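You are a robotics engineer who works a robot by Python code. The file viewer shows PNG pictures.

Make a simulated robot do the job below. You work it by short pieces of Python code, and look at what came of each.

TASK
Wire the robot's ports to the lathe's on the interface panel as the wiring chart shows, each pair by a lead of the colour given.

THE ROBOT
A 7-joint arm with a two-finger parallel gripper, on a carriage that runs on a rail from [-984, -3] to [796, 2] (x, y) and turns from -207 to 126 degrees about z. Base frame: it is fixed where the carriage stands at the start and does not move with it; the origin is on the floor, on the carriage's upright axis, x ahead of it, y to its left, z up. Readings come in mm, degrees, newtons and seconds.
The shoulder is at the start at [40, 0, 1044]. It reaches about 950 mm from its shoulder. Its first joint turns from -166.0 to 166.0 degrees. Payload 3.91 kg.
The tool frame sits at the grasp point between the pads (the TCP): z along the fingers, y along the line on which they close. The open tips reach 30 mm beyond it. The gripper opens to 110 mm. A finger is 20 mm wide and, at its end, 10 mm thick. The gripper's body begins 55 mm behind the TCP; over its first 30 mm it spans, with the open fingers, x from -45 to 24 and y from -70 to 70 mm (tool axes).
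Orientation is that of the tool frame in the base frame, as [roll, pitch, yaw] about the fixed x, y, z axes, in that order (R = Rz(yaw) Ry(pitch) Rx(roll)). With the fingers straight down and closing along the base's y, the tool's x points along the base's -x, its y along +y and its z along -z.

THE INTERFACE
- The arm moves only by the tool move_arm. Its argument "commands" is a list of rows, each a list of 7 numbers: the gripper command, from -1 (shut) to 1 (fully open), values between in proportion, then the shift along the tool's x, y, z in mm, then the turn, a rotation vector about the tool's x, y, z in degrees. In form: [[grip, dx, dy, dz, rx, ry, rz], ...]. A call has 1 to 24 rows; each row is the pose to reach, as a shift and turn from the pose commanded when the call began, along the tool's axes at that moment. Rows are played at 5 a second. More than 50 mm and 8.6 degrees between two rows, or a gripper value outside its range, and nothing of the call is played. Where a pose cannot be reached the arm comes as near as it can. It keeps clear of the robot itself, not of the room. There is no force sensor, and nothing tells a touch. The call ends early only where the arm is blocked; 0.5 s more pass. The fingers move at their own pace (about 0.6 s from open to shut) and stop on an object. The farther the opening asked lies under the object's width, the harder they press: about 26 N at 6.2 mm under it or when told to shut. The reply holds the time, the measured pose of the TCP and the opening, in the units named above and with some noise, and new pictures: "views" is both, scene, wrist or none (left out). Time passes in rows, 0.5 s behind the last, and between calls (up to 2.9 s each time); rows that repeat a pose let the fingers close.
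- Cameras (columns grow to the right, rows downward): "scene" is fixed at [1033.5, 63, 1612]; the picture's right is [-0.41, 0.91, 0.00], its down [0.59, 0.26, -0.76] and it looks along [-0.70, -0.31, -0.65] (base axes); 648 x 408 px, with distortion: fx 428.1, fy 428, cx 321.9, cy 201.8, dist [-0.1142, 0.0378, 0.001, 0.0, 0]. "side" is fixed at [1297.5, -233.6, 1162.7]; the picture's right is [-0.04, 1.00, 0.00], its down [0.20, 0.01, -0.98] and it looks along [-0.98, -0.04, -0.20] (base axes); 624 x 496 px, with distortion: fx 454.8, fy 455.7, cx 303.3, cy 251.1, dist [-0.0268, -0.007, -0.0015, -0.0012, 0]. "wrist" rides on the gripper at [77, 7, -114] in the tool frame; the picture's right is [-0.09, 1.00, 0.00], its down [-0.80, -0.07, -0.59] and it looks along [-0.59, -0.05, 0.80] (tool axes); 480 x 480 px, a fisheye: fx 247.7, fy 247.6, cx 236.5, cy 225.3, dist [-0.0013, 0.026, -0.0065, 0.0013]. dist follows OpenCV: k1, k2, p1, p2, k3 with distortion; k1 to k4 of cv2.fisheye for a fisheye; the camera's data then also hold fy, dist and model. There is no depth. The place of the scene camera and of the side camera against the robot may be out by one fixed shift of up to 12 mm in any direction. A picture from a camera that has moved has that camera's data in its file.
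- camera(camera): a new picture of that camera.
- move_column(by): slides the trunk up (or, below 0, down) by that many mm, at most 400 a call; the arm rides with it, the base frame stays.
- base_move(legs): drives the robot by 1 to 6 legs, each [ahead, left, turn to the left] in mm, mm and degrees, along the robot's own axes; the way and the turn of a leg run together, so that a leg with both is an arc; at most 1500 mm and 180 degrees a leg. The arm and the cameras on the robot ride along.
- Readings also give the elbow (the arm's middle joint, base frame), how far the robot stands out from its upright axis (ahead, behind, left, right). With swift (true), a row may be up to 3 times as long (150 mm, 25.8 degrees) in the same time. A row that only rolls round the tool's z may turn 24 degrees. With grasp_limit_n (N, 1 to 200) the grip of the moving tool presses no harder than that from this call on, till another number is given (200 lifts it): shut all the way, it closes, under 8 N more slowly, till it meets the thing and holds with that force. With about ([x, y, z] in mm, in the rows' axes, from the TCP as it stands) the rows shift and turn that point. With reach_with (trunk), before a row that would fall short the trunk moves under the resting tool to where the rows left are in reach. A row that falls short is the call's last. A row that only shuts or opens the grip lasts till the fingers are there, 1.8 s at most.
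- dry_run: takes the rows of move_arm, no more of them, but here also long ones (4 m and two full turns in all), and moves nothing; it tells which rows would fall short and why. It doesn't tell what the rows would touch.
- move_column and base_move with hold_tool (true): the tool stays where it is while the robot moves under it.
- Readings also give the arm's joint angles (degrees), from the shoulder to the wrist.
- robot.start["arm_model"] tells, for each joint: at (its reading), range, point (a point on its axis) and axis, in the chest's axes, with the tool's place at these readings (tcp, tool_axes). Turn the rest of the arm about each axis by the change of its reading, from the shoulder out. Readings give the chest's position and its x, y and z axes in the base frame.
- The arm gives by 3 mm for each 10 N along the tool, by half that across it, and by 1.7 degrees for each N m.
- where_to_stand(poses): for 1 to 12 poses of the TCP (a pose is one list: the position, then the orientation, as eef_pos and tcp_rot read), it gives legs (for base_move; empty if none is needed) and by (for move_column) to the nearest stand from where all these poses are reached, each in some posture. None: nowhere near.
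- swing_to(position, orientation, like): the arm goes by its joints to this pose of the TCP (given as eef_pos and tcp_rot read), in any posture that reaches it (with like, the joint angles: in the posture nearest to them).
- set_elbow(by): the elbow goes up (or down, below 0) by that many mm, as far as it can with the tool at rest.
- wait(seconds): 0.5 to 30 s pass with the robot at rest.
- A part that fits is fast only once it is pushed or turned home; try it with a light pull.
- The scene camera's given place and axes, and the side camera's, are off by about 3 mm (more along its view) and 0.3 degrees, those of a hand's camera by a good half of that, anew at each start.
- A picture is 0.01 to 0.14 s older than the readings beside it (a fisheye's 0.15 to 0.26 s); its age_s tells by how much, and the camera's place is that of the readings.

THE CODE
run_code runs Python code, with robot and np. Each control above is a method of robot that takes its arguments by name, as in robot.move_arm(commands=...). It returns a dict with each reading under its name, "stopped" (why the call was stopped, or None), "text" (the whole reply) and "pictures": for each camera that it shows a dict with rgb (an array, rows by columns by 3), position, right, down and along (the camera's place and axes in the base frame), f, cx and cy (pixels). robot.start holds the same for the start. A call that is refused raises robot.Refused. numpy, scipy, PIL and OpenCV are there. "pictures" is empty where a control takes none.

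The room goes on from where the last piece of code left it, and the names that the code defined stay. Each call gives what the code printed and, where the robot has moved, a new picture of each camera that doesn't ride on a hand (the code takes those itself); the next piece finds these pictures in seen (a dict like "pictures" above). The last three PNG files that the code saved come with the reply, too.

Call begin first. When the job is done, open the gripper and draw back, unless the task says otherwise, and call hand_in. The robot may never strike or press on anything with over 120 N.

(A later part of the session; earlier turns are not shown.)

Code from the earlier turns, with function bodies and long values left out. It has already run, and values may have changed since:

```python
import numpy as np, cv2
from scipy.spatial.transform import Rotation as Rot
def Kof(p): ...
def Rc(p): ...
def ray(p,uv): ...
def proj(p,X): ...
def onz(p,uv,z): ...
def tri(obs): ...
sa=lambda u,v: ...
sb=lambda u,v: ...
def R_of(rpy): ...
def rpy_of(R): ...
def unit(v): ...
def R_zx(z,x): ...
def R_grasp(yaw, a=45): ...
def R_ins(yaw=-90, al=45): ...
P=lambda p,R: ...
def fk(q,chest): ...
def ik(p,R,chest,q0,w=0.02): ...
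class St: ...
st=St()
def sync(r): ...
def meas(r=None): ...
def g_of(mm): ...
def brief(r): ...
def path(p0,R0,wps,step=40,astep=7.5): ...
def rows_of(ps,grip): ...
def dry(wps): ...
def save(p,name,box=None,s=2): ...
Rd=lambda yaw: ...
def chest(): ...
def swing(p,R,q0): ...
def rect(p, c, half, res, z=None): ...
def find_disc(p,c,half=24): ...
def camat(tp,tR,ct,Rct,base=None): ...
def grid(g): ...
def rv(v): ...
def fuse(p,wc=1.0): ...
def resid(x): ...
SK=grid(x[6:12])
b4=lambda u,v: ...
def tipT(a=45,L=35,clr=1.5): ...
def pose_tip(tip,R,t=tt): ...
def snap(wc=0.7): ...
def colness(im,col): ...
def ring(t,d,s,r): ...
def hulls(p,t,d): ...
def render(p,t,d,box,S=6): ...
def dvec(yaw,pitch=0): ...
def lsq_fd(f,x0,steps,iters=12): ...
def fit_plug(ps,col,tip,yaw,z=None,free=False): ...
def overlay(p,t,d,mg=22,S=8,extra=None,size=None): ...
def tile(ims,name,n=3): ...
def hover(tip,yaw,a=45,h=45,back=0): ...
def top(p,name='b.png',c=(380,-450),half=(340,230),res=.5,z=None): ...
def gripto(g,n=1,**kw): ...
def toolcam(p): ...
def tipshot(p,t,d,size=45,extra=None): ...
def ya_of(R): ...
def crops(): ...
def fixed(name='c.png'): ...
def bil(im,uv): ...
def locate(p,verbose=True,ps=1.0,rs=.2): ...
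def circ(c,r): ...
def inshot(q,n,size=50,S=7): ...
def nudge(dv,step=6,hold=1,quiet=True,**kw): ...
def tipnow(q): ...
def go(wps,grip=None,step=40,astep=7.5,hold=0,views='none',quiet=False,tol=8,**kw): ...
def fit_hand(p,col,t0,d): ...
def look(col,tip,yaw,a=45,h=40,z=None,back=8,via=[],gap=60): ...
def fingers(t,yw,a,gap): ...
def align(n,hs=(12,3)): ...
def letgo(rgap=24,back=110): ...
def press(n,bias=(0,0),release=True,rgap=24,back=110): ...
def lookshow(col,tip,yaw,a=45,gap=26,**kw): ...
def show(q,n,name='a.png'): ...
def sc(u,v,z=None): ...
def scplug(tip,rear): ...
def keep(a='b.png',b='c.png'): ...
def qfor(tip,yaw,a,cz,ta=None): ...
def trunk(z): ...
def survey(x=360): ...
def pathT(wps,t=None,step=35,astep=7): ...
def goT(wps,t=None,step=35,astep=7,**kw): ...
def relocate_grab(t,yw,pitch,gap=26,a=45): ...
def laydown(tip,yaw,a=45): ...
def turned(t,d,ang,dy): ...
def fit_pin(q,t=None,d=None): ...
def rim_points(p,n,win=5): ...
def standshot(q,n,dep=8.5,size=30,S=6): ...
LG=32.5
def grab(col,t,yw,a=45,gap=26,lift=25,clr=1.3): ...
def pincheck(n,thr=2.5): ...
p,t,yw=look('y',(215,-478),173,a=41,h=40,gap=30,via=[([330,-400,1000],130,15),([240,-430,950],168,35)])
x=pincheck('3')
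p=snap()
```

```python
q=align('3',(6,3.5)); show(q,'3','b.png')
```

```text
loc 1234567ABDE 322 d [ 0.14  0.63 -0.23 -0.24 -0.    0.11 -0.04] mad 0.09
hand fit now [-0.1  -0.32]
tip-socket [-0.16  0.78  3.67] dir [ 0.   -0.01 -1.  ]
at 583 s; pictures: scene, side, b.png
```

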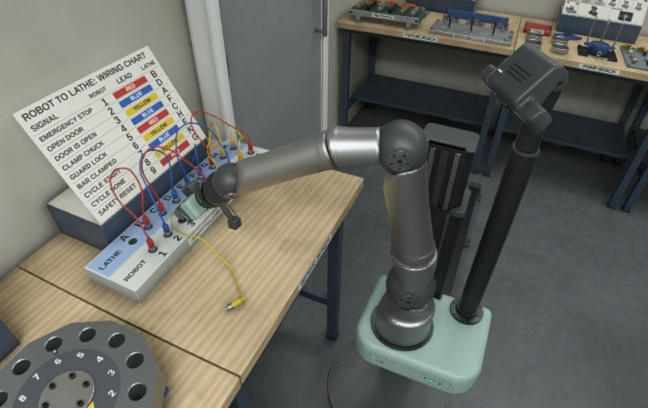

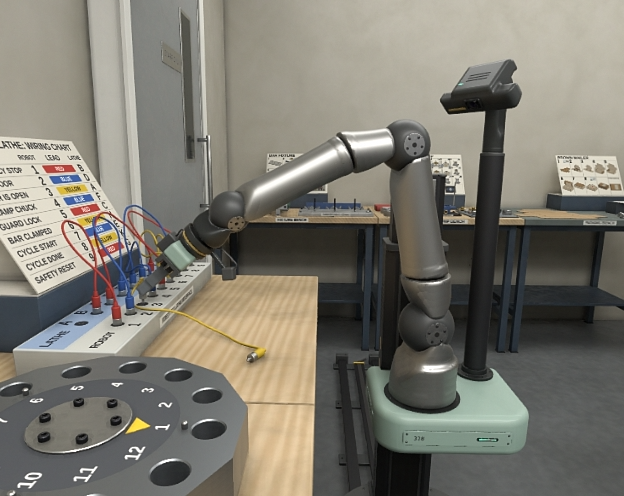

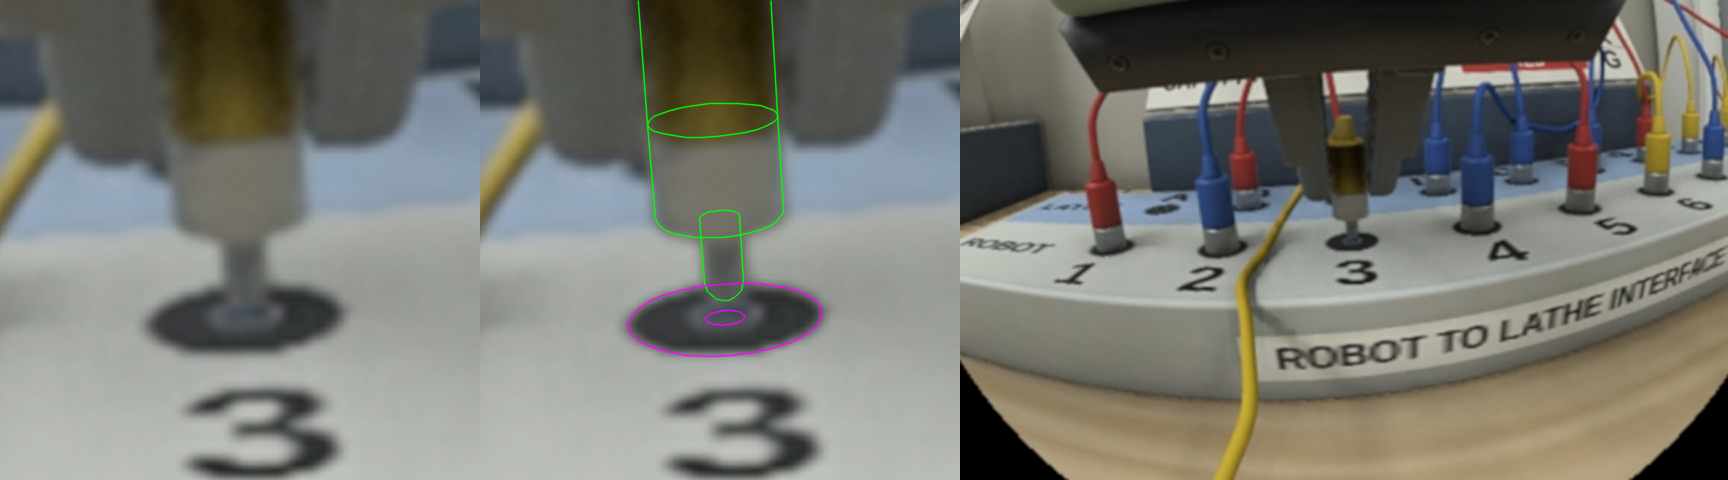

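```python
ok=press('3',back=120); print(ok); fixed()
```

```text
cmd -6.5 tip [-0.01 -0.87 -2.41] hand [-0.21 -0.29] rot [-0.9  -0.16  0.2 ] 13.6
cmd -17.0 tip [ 0.04 -0.94 -8.38] hand [-0.12 -0.37] rot [-1.24 -0.14  0.16] 13.6
cmd -19.5 tip [ 0.04 -0.99 -8.38] hand [-0.15 -0.34] rot [-1.45 -0.18  0.21] 13.6
cmd -6.4 tip [-0.01 -0.9  -8.38] hand [-0.13 -0.33] rot [-0.6  -0.1   0.17] 13.6
SEATED 3
True
at 592 s; pictures: scene, side, b.png, c.png
```

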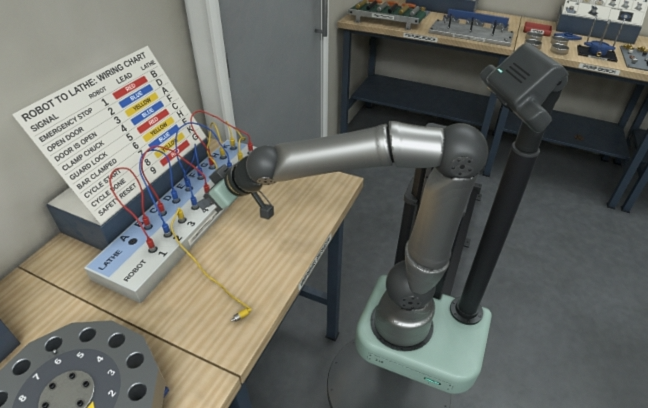

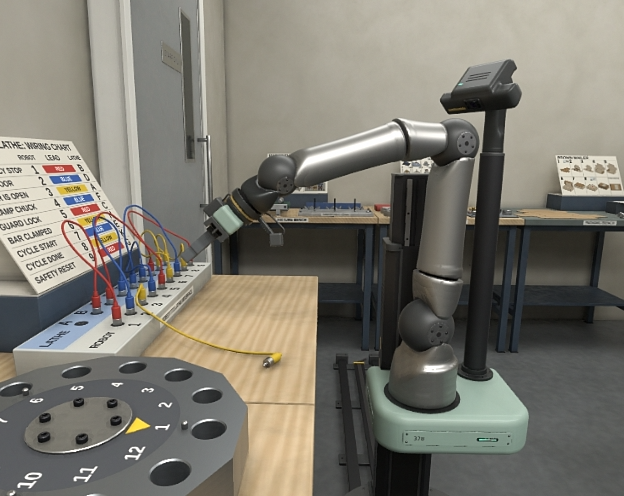

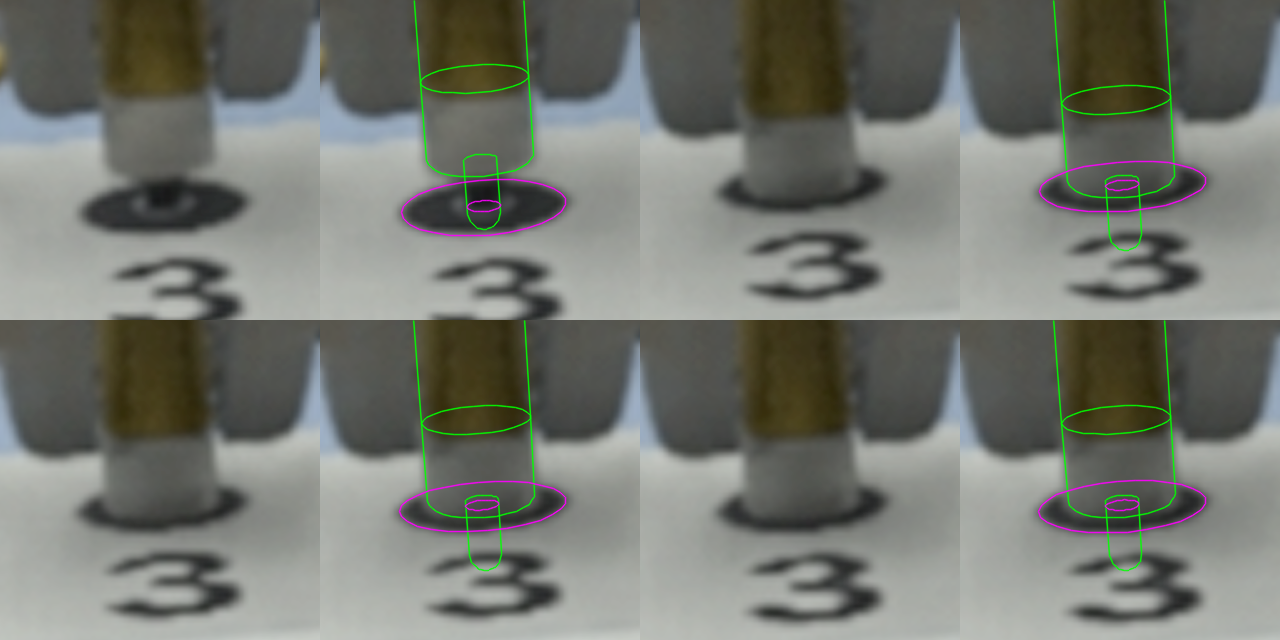

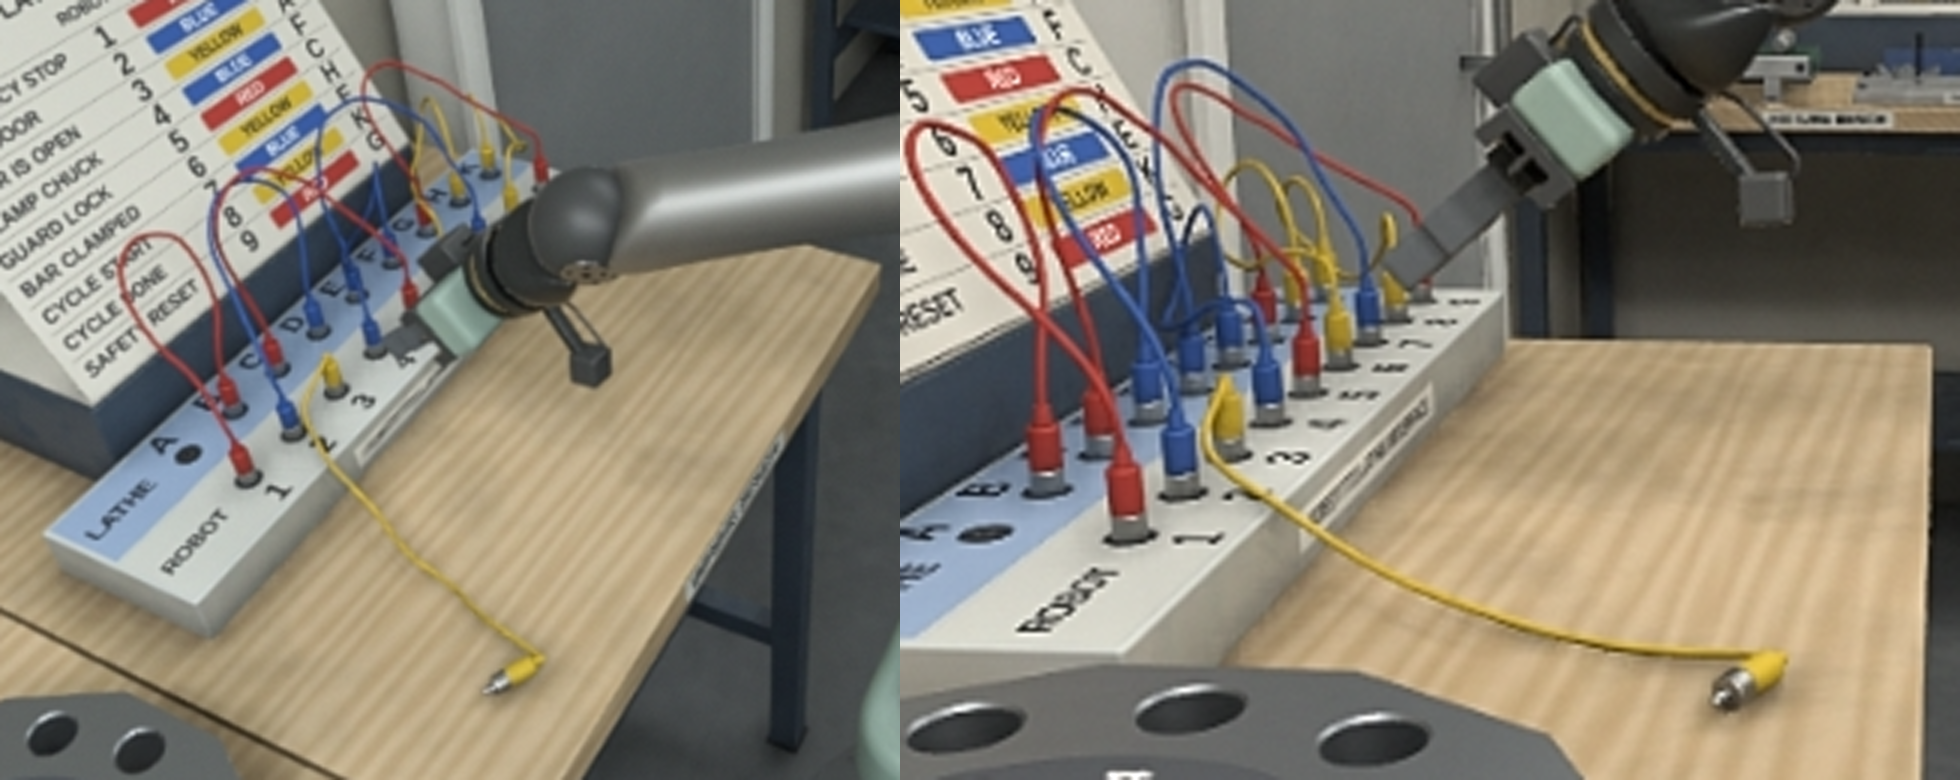

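```python
print(scplug((484,692),(535,662)))
st.tt,st.dt=tipT(45,LG,1.3)
goT([([480,-440,990],90,-30),([560,-370,990],50,0)],hold=2,grip=g_of(70),quiet=True)
p=snap(); top(p,'a.png',c=(550,-390),half=(200,180),res=.4); fixed()
```

```text
from scene [ 632.06 -316.31  846.4 ] -28
(array([ 632.06, -316.31]), np.float64(-27.78798941724454))
at 595 s; pictures: scene, side, a.png, c.png
```

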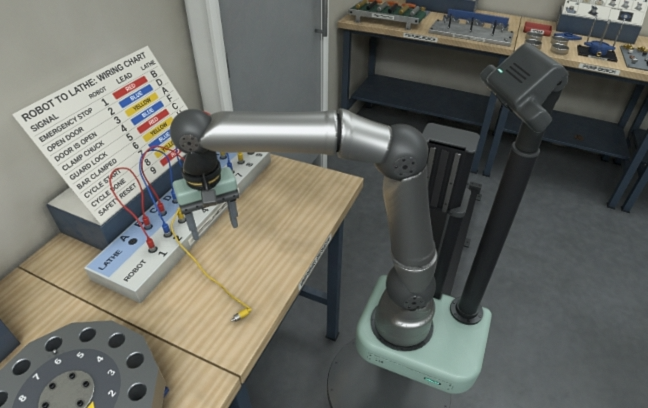

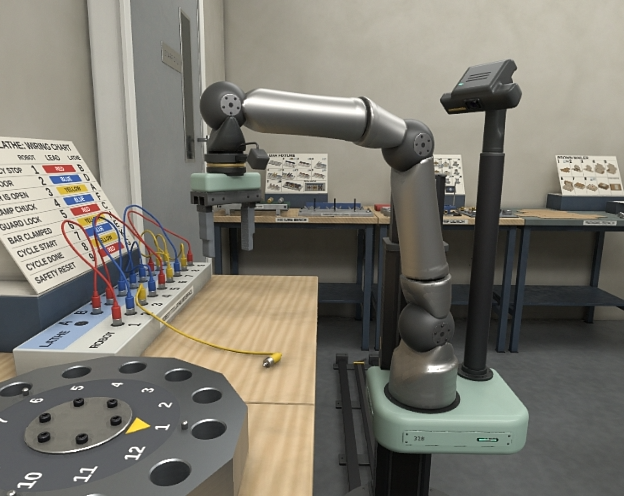

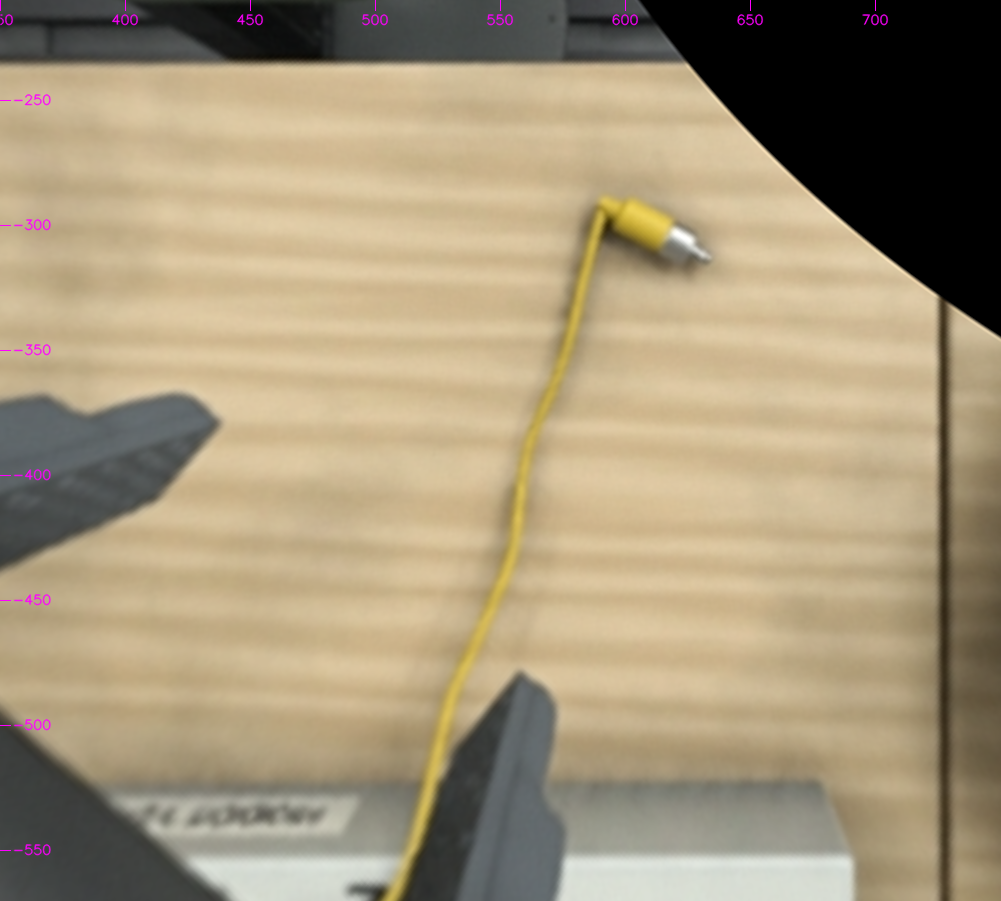

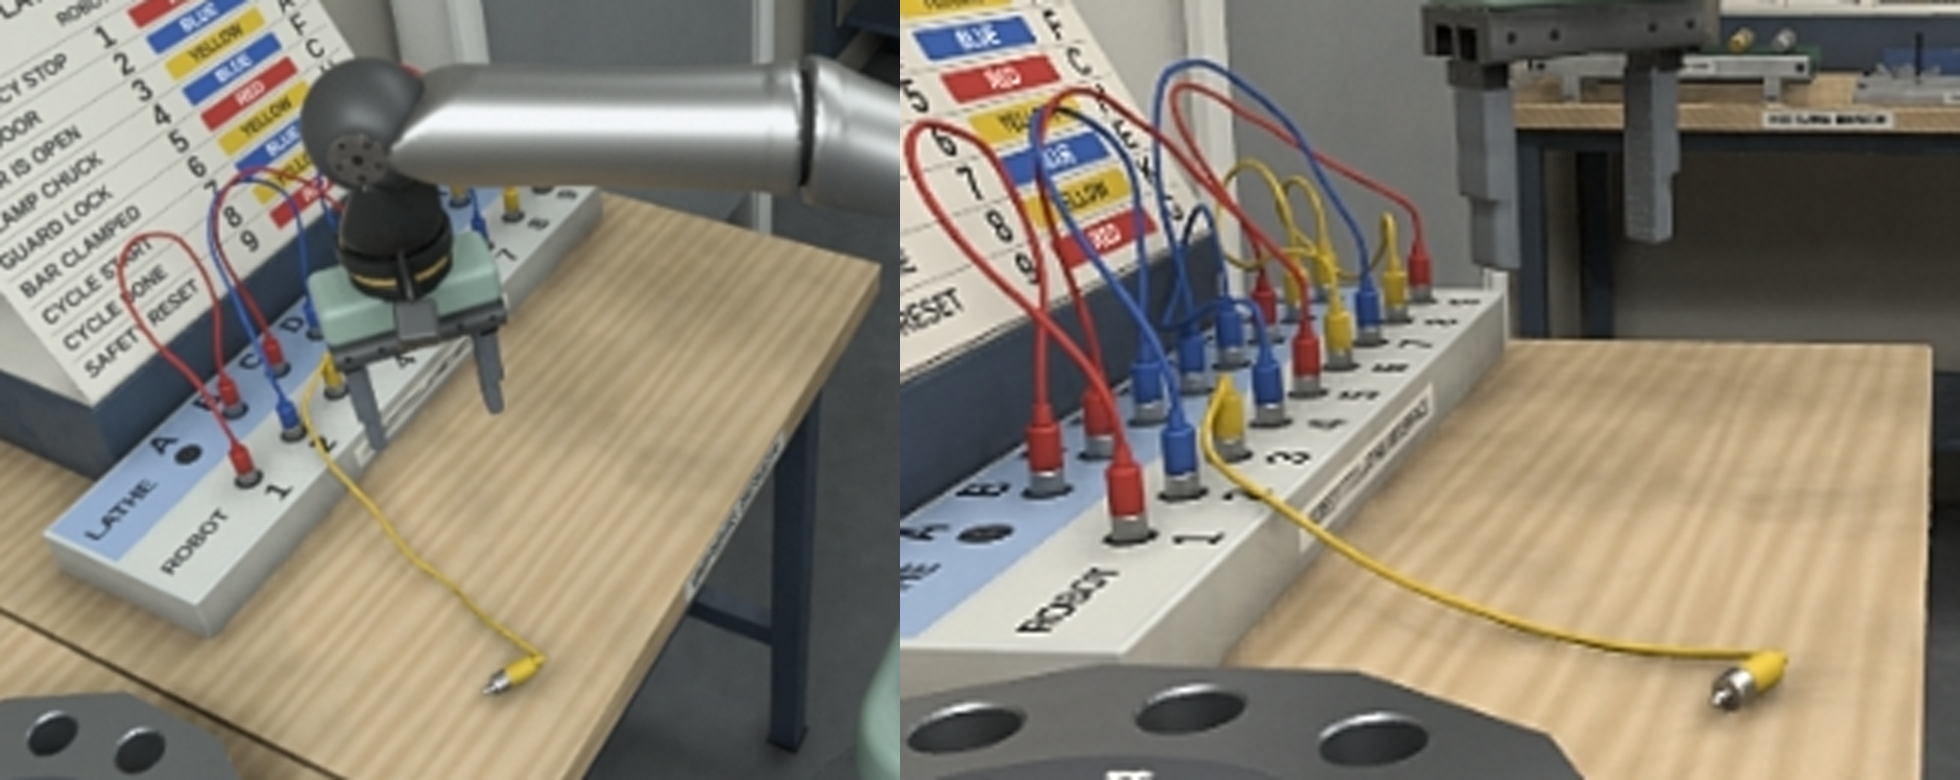

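```python
st.tt,st.dt=tipT(45,34.5,1.6)
out=pathT([([620,-330,950],10,20),([627,-309,886],-27,45),([634,-313,846.4],-27,45)])
idx=sorted(set(np.linspace(0,len(out)-1,min(len(out),24)).round().astype(int)))
print(dry([out[i] for i in idx]))
R=R_grasp(-27,45); pp=np.array([634,-313,846.4])-R@st.tt
print(robot.where_to_stand(poses=[list(pp)+list(Rot.from_matrix(R).as_euler('xyz',degrees=True))])['text'])
print(st.last['text'])
```

```text
every row is in reach
legs: []
by: 0.0
t: 594.5
eef_pos: [547.3, -381.8, 1038.3]
tcp_rot: [-179.6, 0.4, 50.0]
finger_gap: 70.4
joint angles: [65.6, 5.0, 2.8, 82.6, -0.7, 92.6, 67.2]
elbow: [386.5, -62.8, 1191.2]
joints allow a turn about the tool's z of: [100.0, -240.0]
trunk travel left (down, up): [-260.0, 330.0]
robot x, y, heading: [317.1, 4.2, 0.0]
stands out: [690.0, 1511.0, 220.0, 437.0]
chest position: [315.7, 0.8, 814.6]
chest axes: [[1.0, -0.0015, 0.0], [0.0015, 1.0, 0.0], [0.0, 0.0, 1.0]]
at 595 s; pictures: scene, side
```

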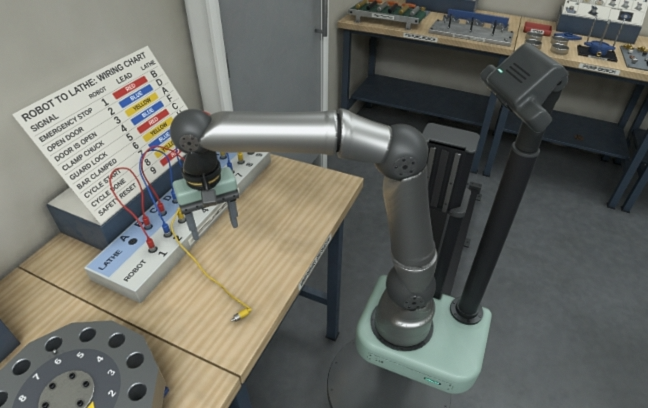

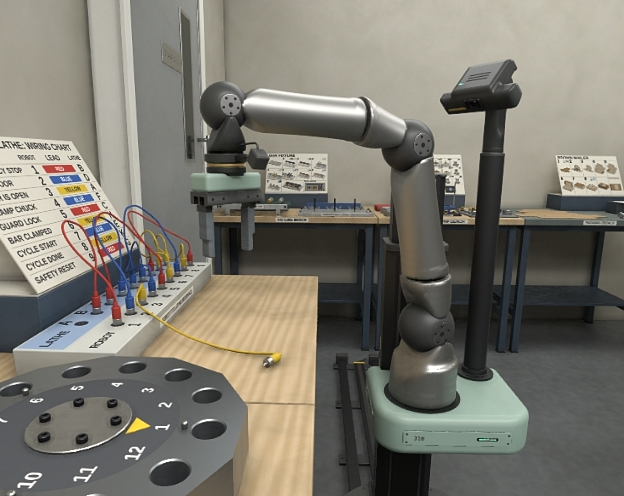

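```python
p,t,yw=lookshow('y',(634,-313),-27,a=45,h=38,via=[([620,-330,950],10,20)])
save(p['rgb'],'a.png')
```

```text
t 597.8 pos [583.2, -287.1, 906.4] rot [179.9, -45.3, -27.2] gap 60.1 q [69.8, -20.0, 2.9, 137.8, 52.2, 36.2, 103.9] chest [315.6, 1.0, 814.6] stop None
plug [ 634.61 -312.96  846.4 ] -24.4 err 122.9
at 598 s; pictures: scene, side, b.png, a.png
```

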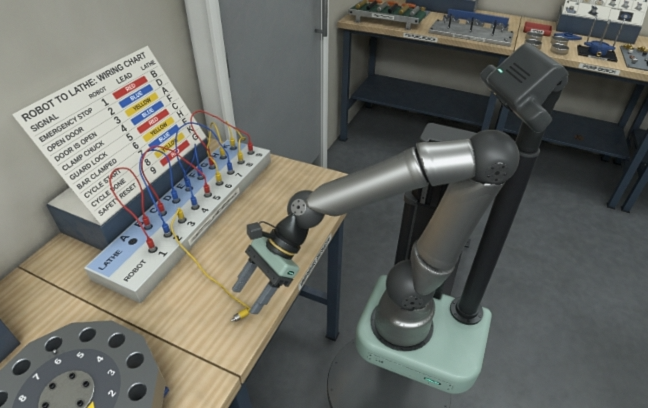

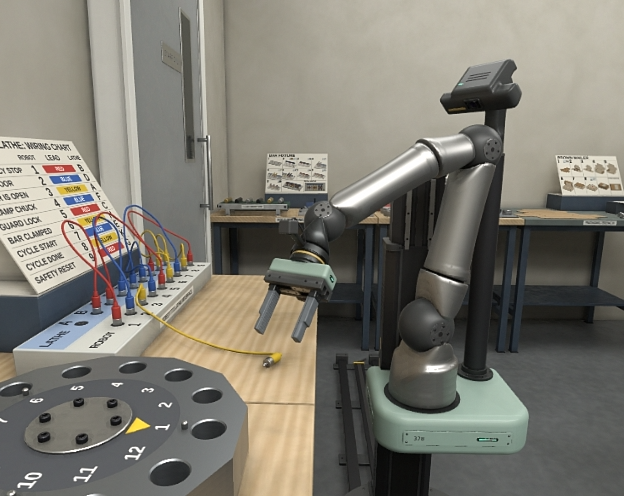

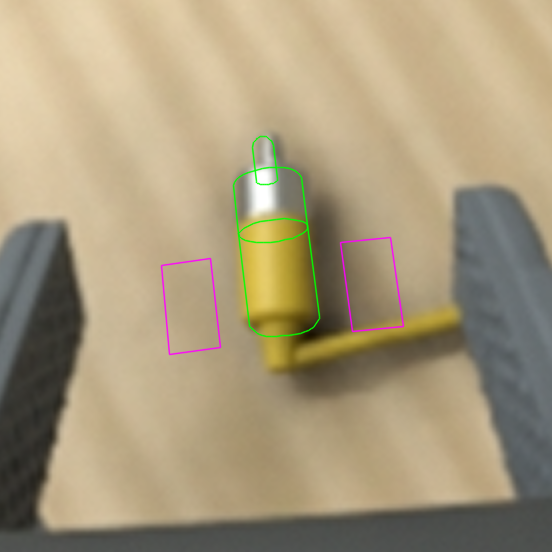

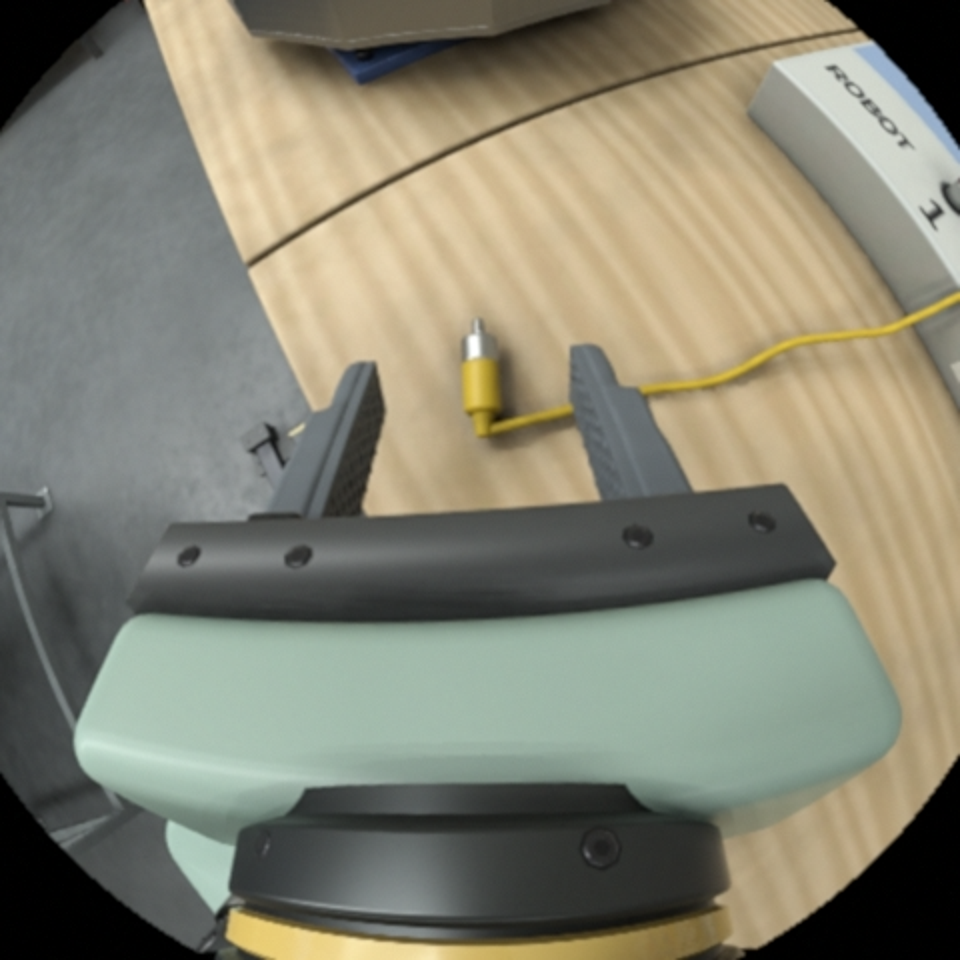

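```python
g=grab('y',t,-25.8,a=45,gap=23); fixed()
```

```text
gap 13.8 13.8 z [846.9 846.7 846.7] corr [0.17 0.79 1.07] hand fit [-0.12 -0.41] [-0.13 -0.45]
at 602 s; pictures: scene, side, a.png, c.png
```

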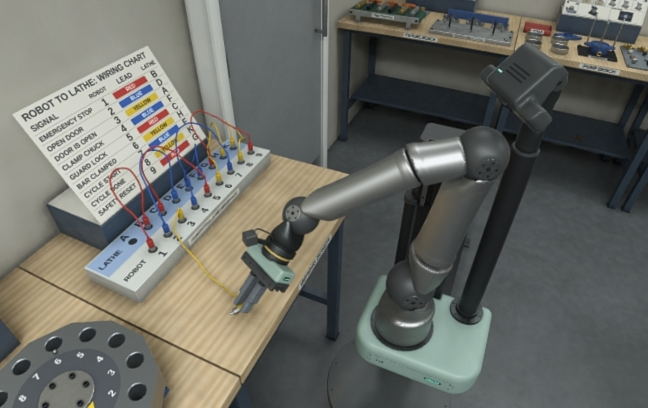

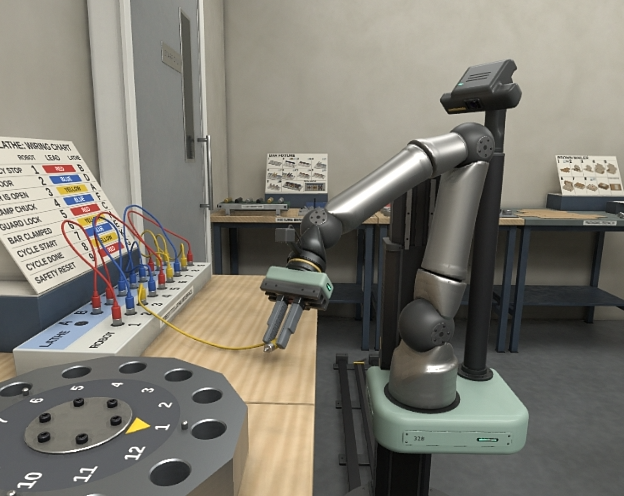

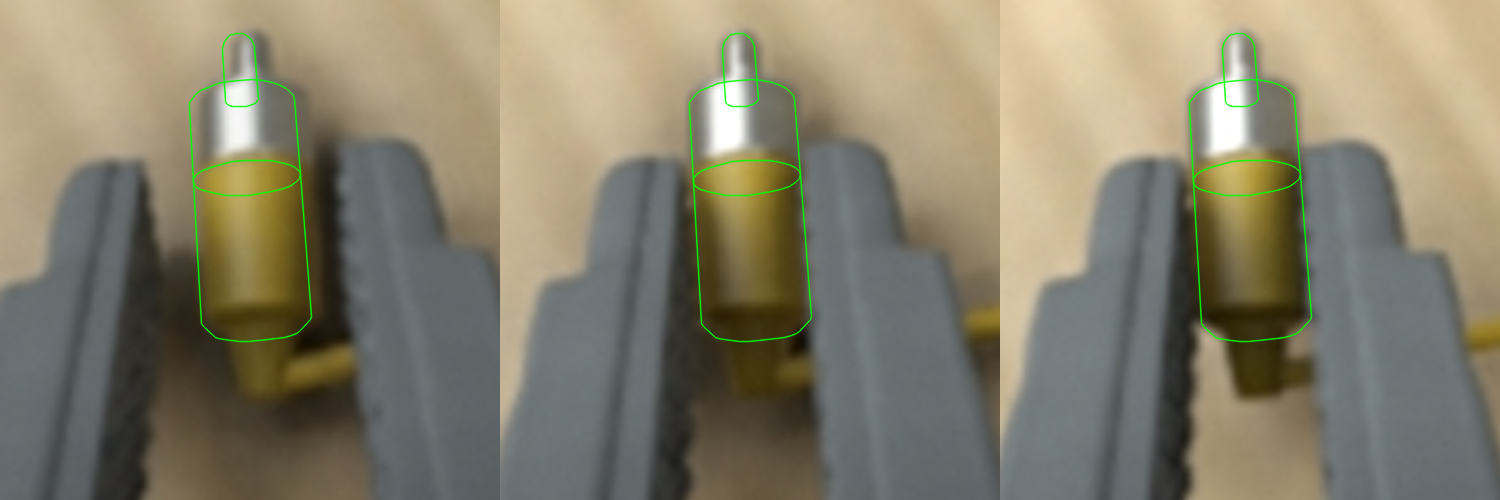

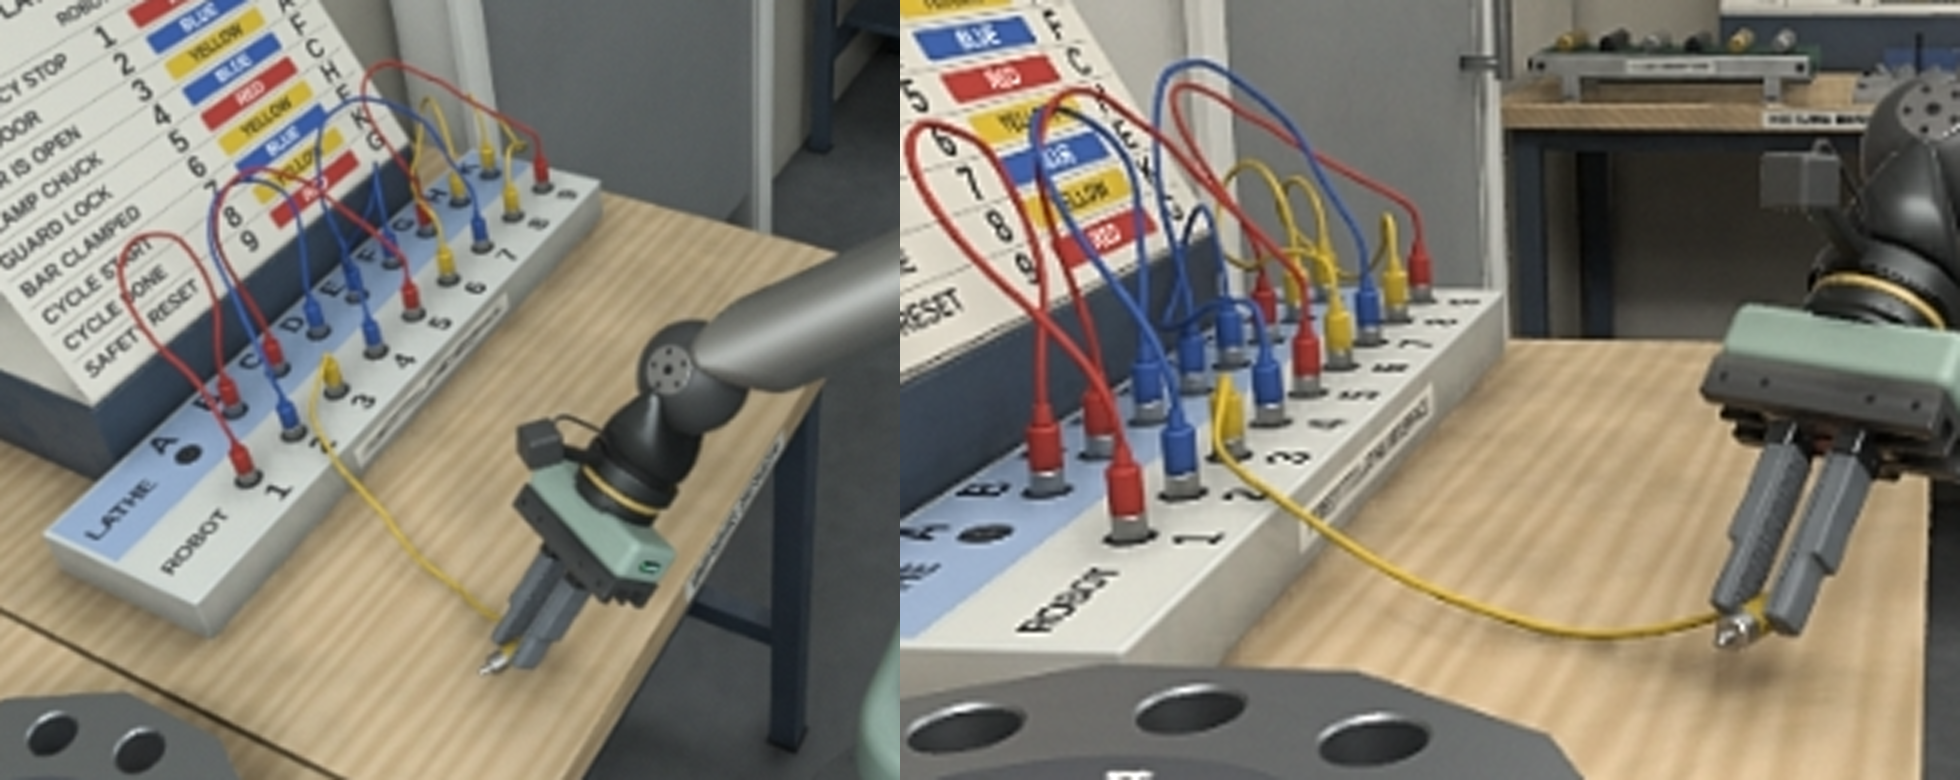

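```python
r=goT([([625,-345,920],0,25),([610,-420,970],45,-15),([620,-490,960],60,-45)],hold=2)
p=snap(); save(p['rgb'],'a.png'); fixed()
```

```text
t 606.0 pos [631.4, -469.6, 1007.2] rot [179.7, 45.2, 59.7] gap 13.8 q [52.3, 14.0, 9.5, 86.1, -48.3, 73.8, 88.3] chest [315.7, -0.2, 816.3] stop None
at 606 s; pictures: scene, side, a.png, c.png
```

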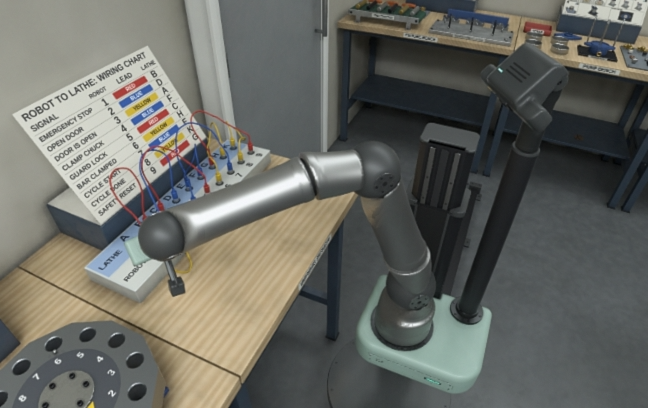

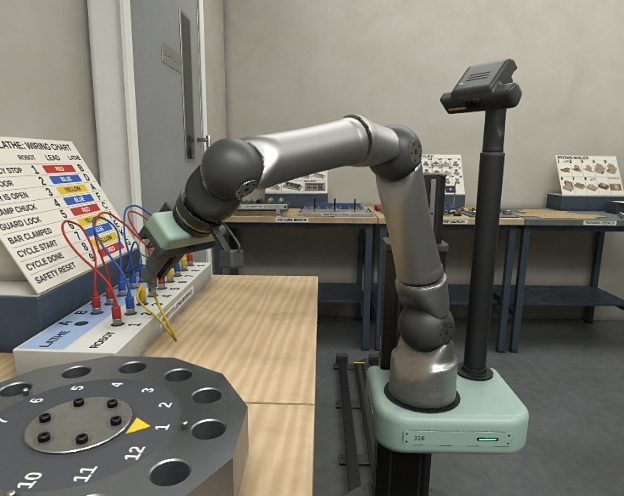

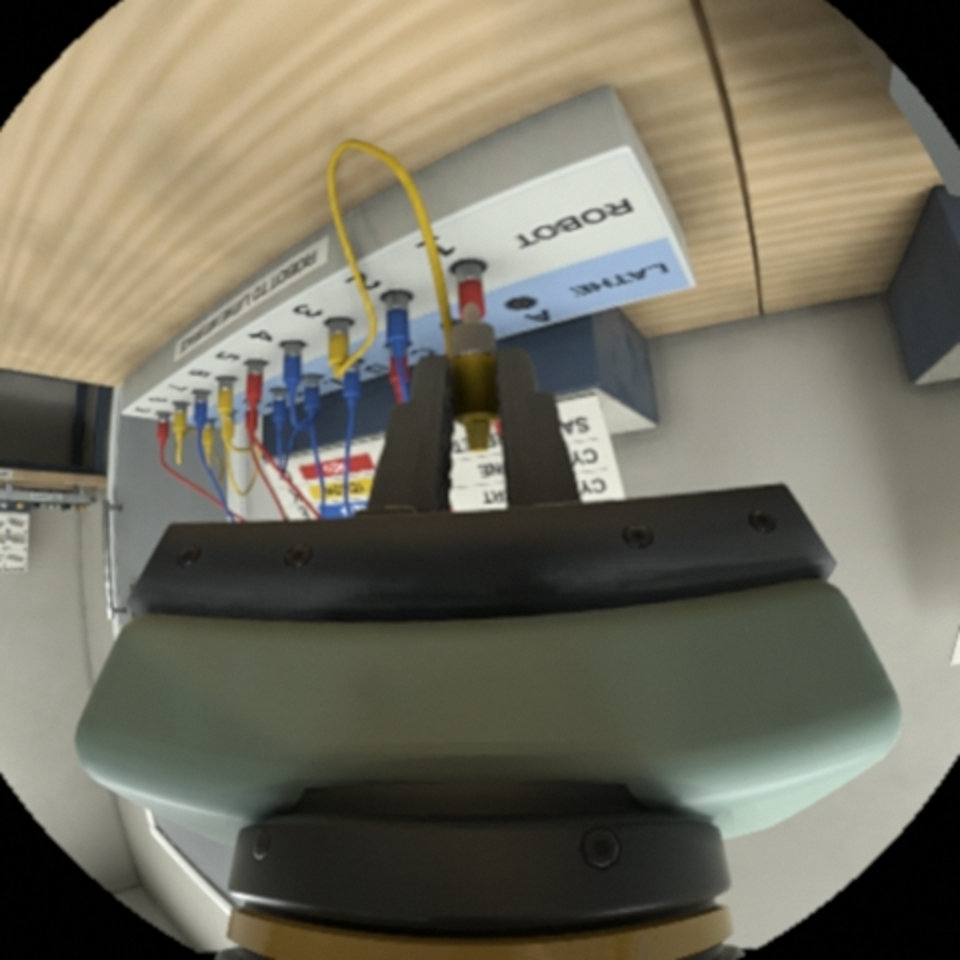

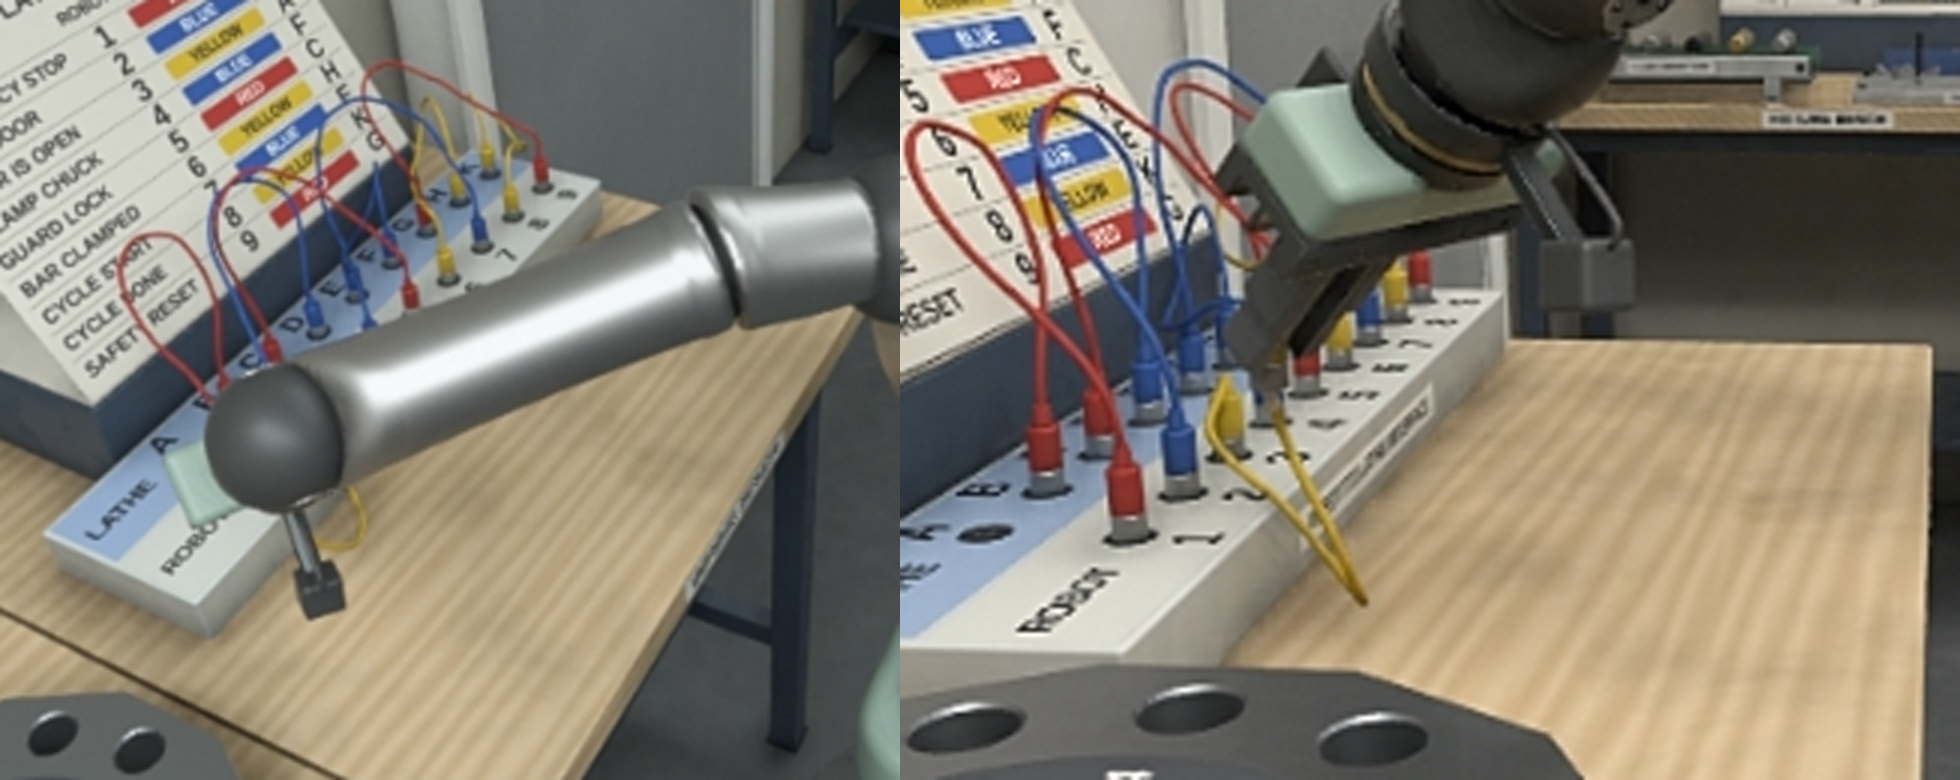

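```python
r=goT([([630,-560,950],60,-45,20),([622,-610,925],58,-45,15)],hold=2)
p=snap(); save(p['rgb'],'a.png'); fixed()
```

```text
t 608.1 pos [631.6, -589.1, 970.6] rot [179.7, 45.3, 57.8] gap 13.8 q [57.4, 30.3, 7.6, 67.3, -49.1, 71.7, 82.3] chest [316.3, 0.9, 814.7] stop None
at 608 s; pictures: scene, side, a.png, c.png
```

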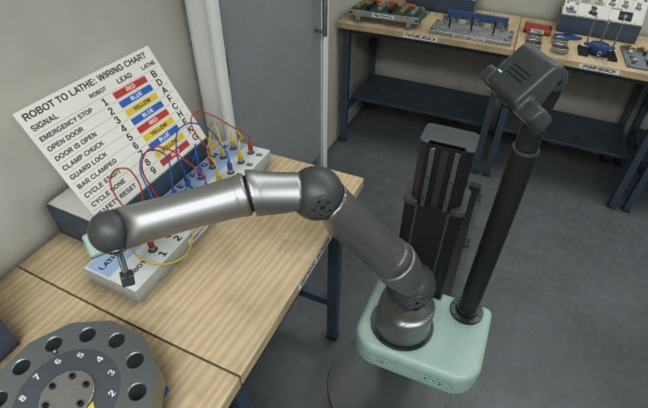

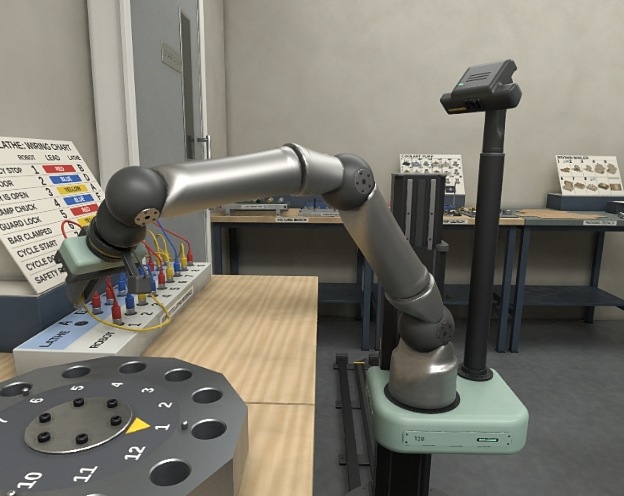

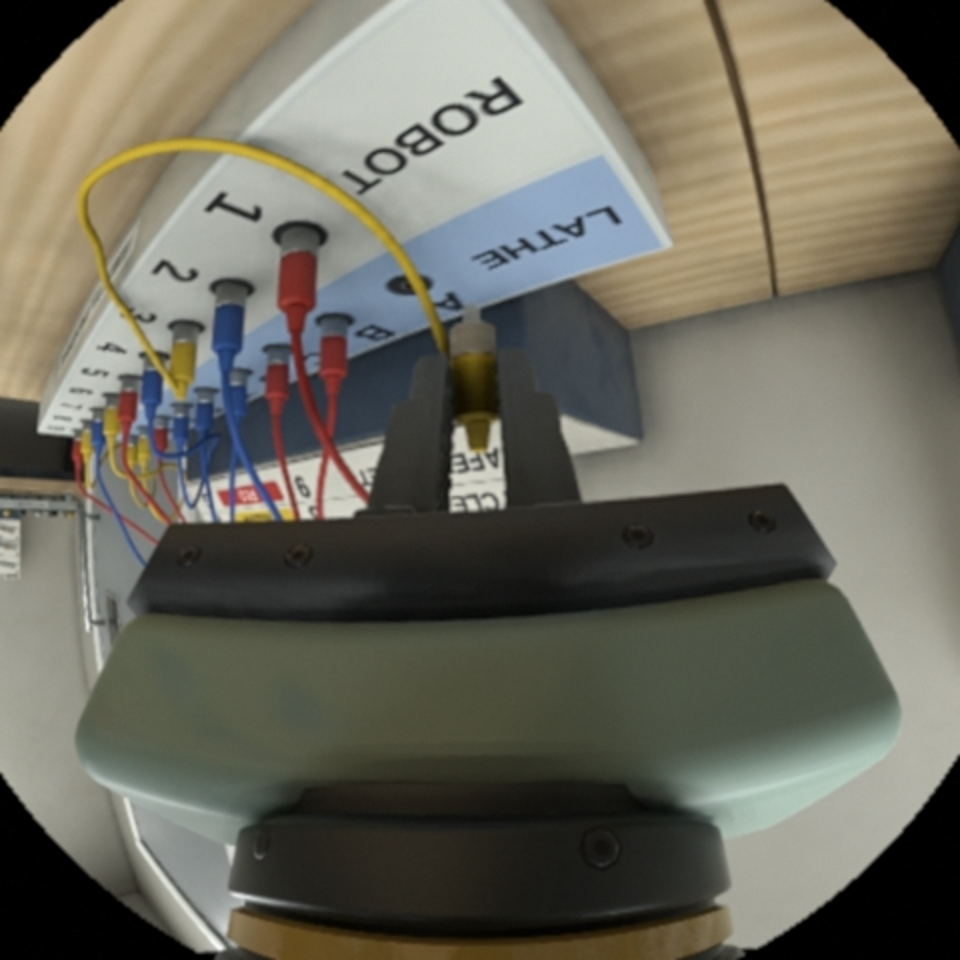

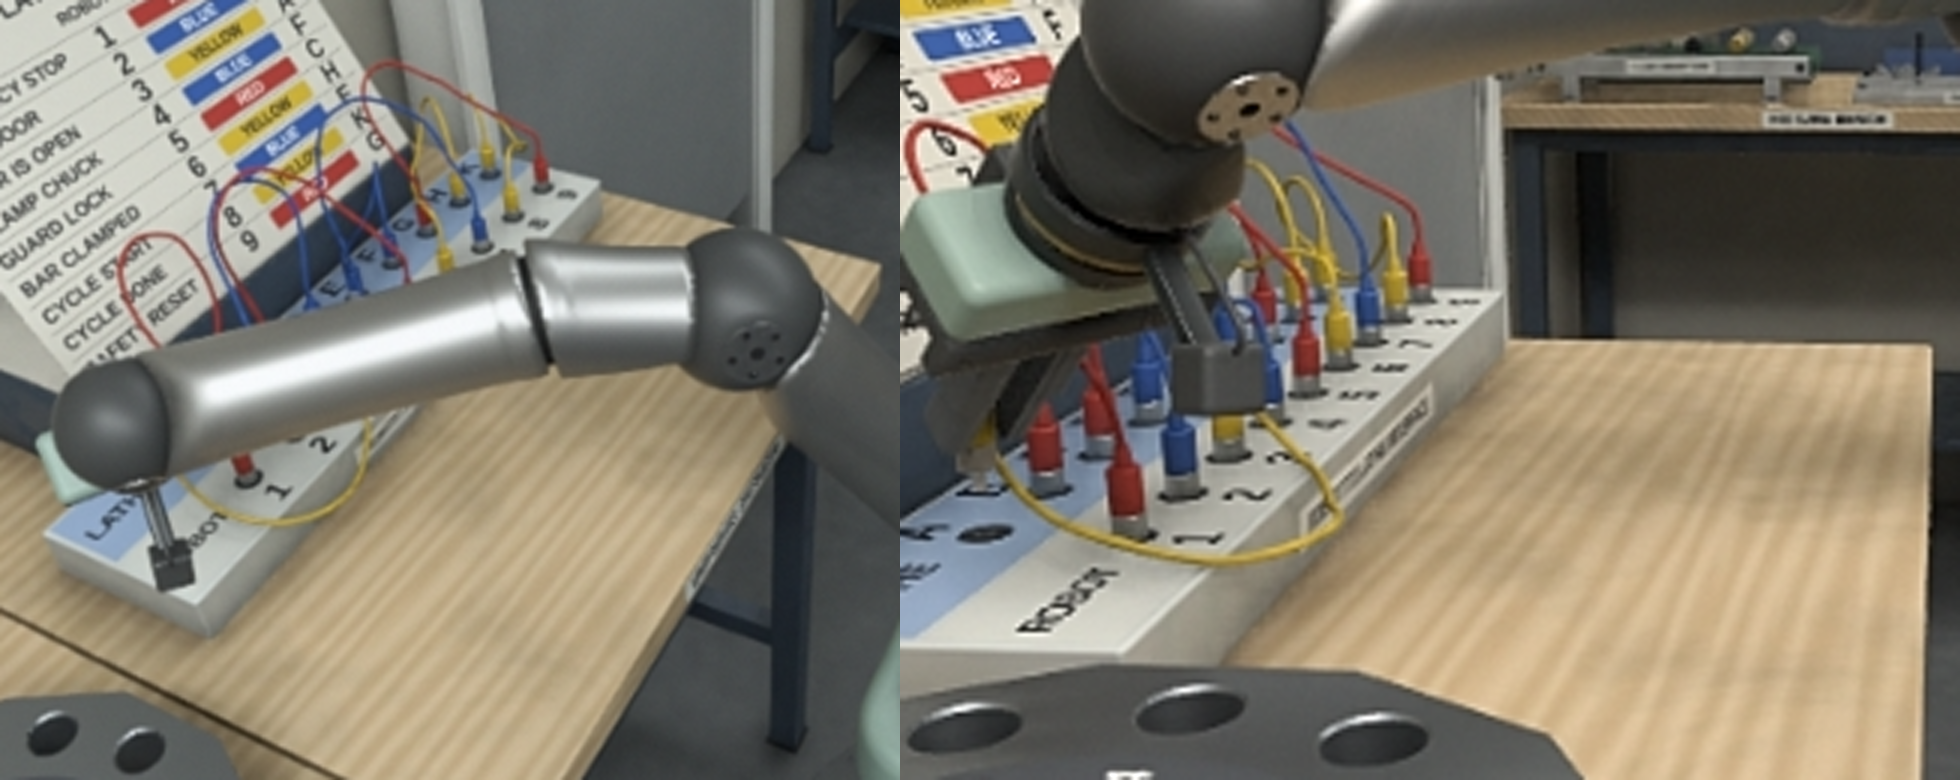

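```python
r=goT([([600,-632,910],55,-45,12),(SK['A']+[0,0,13],55,-45,10)],hold=2)
x=pincheck('A'); print(x)
p=snap(); save(p['rgb'],'a.png'); q=locate(p); show(q,'A','b.png'); fixed()
```

```text
t 610.0 pos [578.6, -619.2, 943.8] rot [179.7, 45.2, 54.7] gap 13.8 q [61.6, 30.7, 5.0, 70.8, -48.5, 66.6, 82.9] chest [316.3, 0.9, 814.7] stop None
pin fit [ 3.3  -0.13] 6.5 hand [ 0.23 -0.15]
(array([ 3.3 , -0.13]), 6.498319458904242)
loc 12345ABCDH 220 d [ 0.05  0.57  0.76 -0.23  0.06  0.06 -0.01] mad 0.09
tip-socket [-0.88  0.89 13.13] dir [-0.   -0.01 -1.  ]
at 610 s; pictures: scene, side, a.png, b.png, c.png
```

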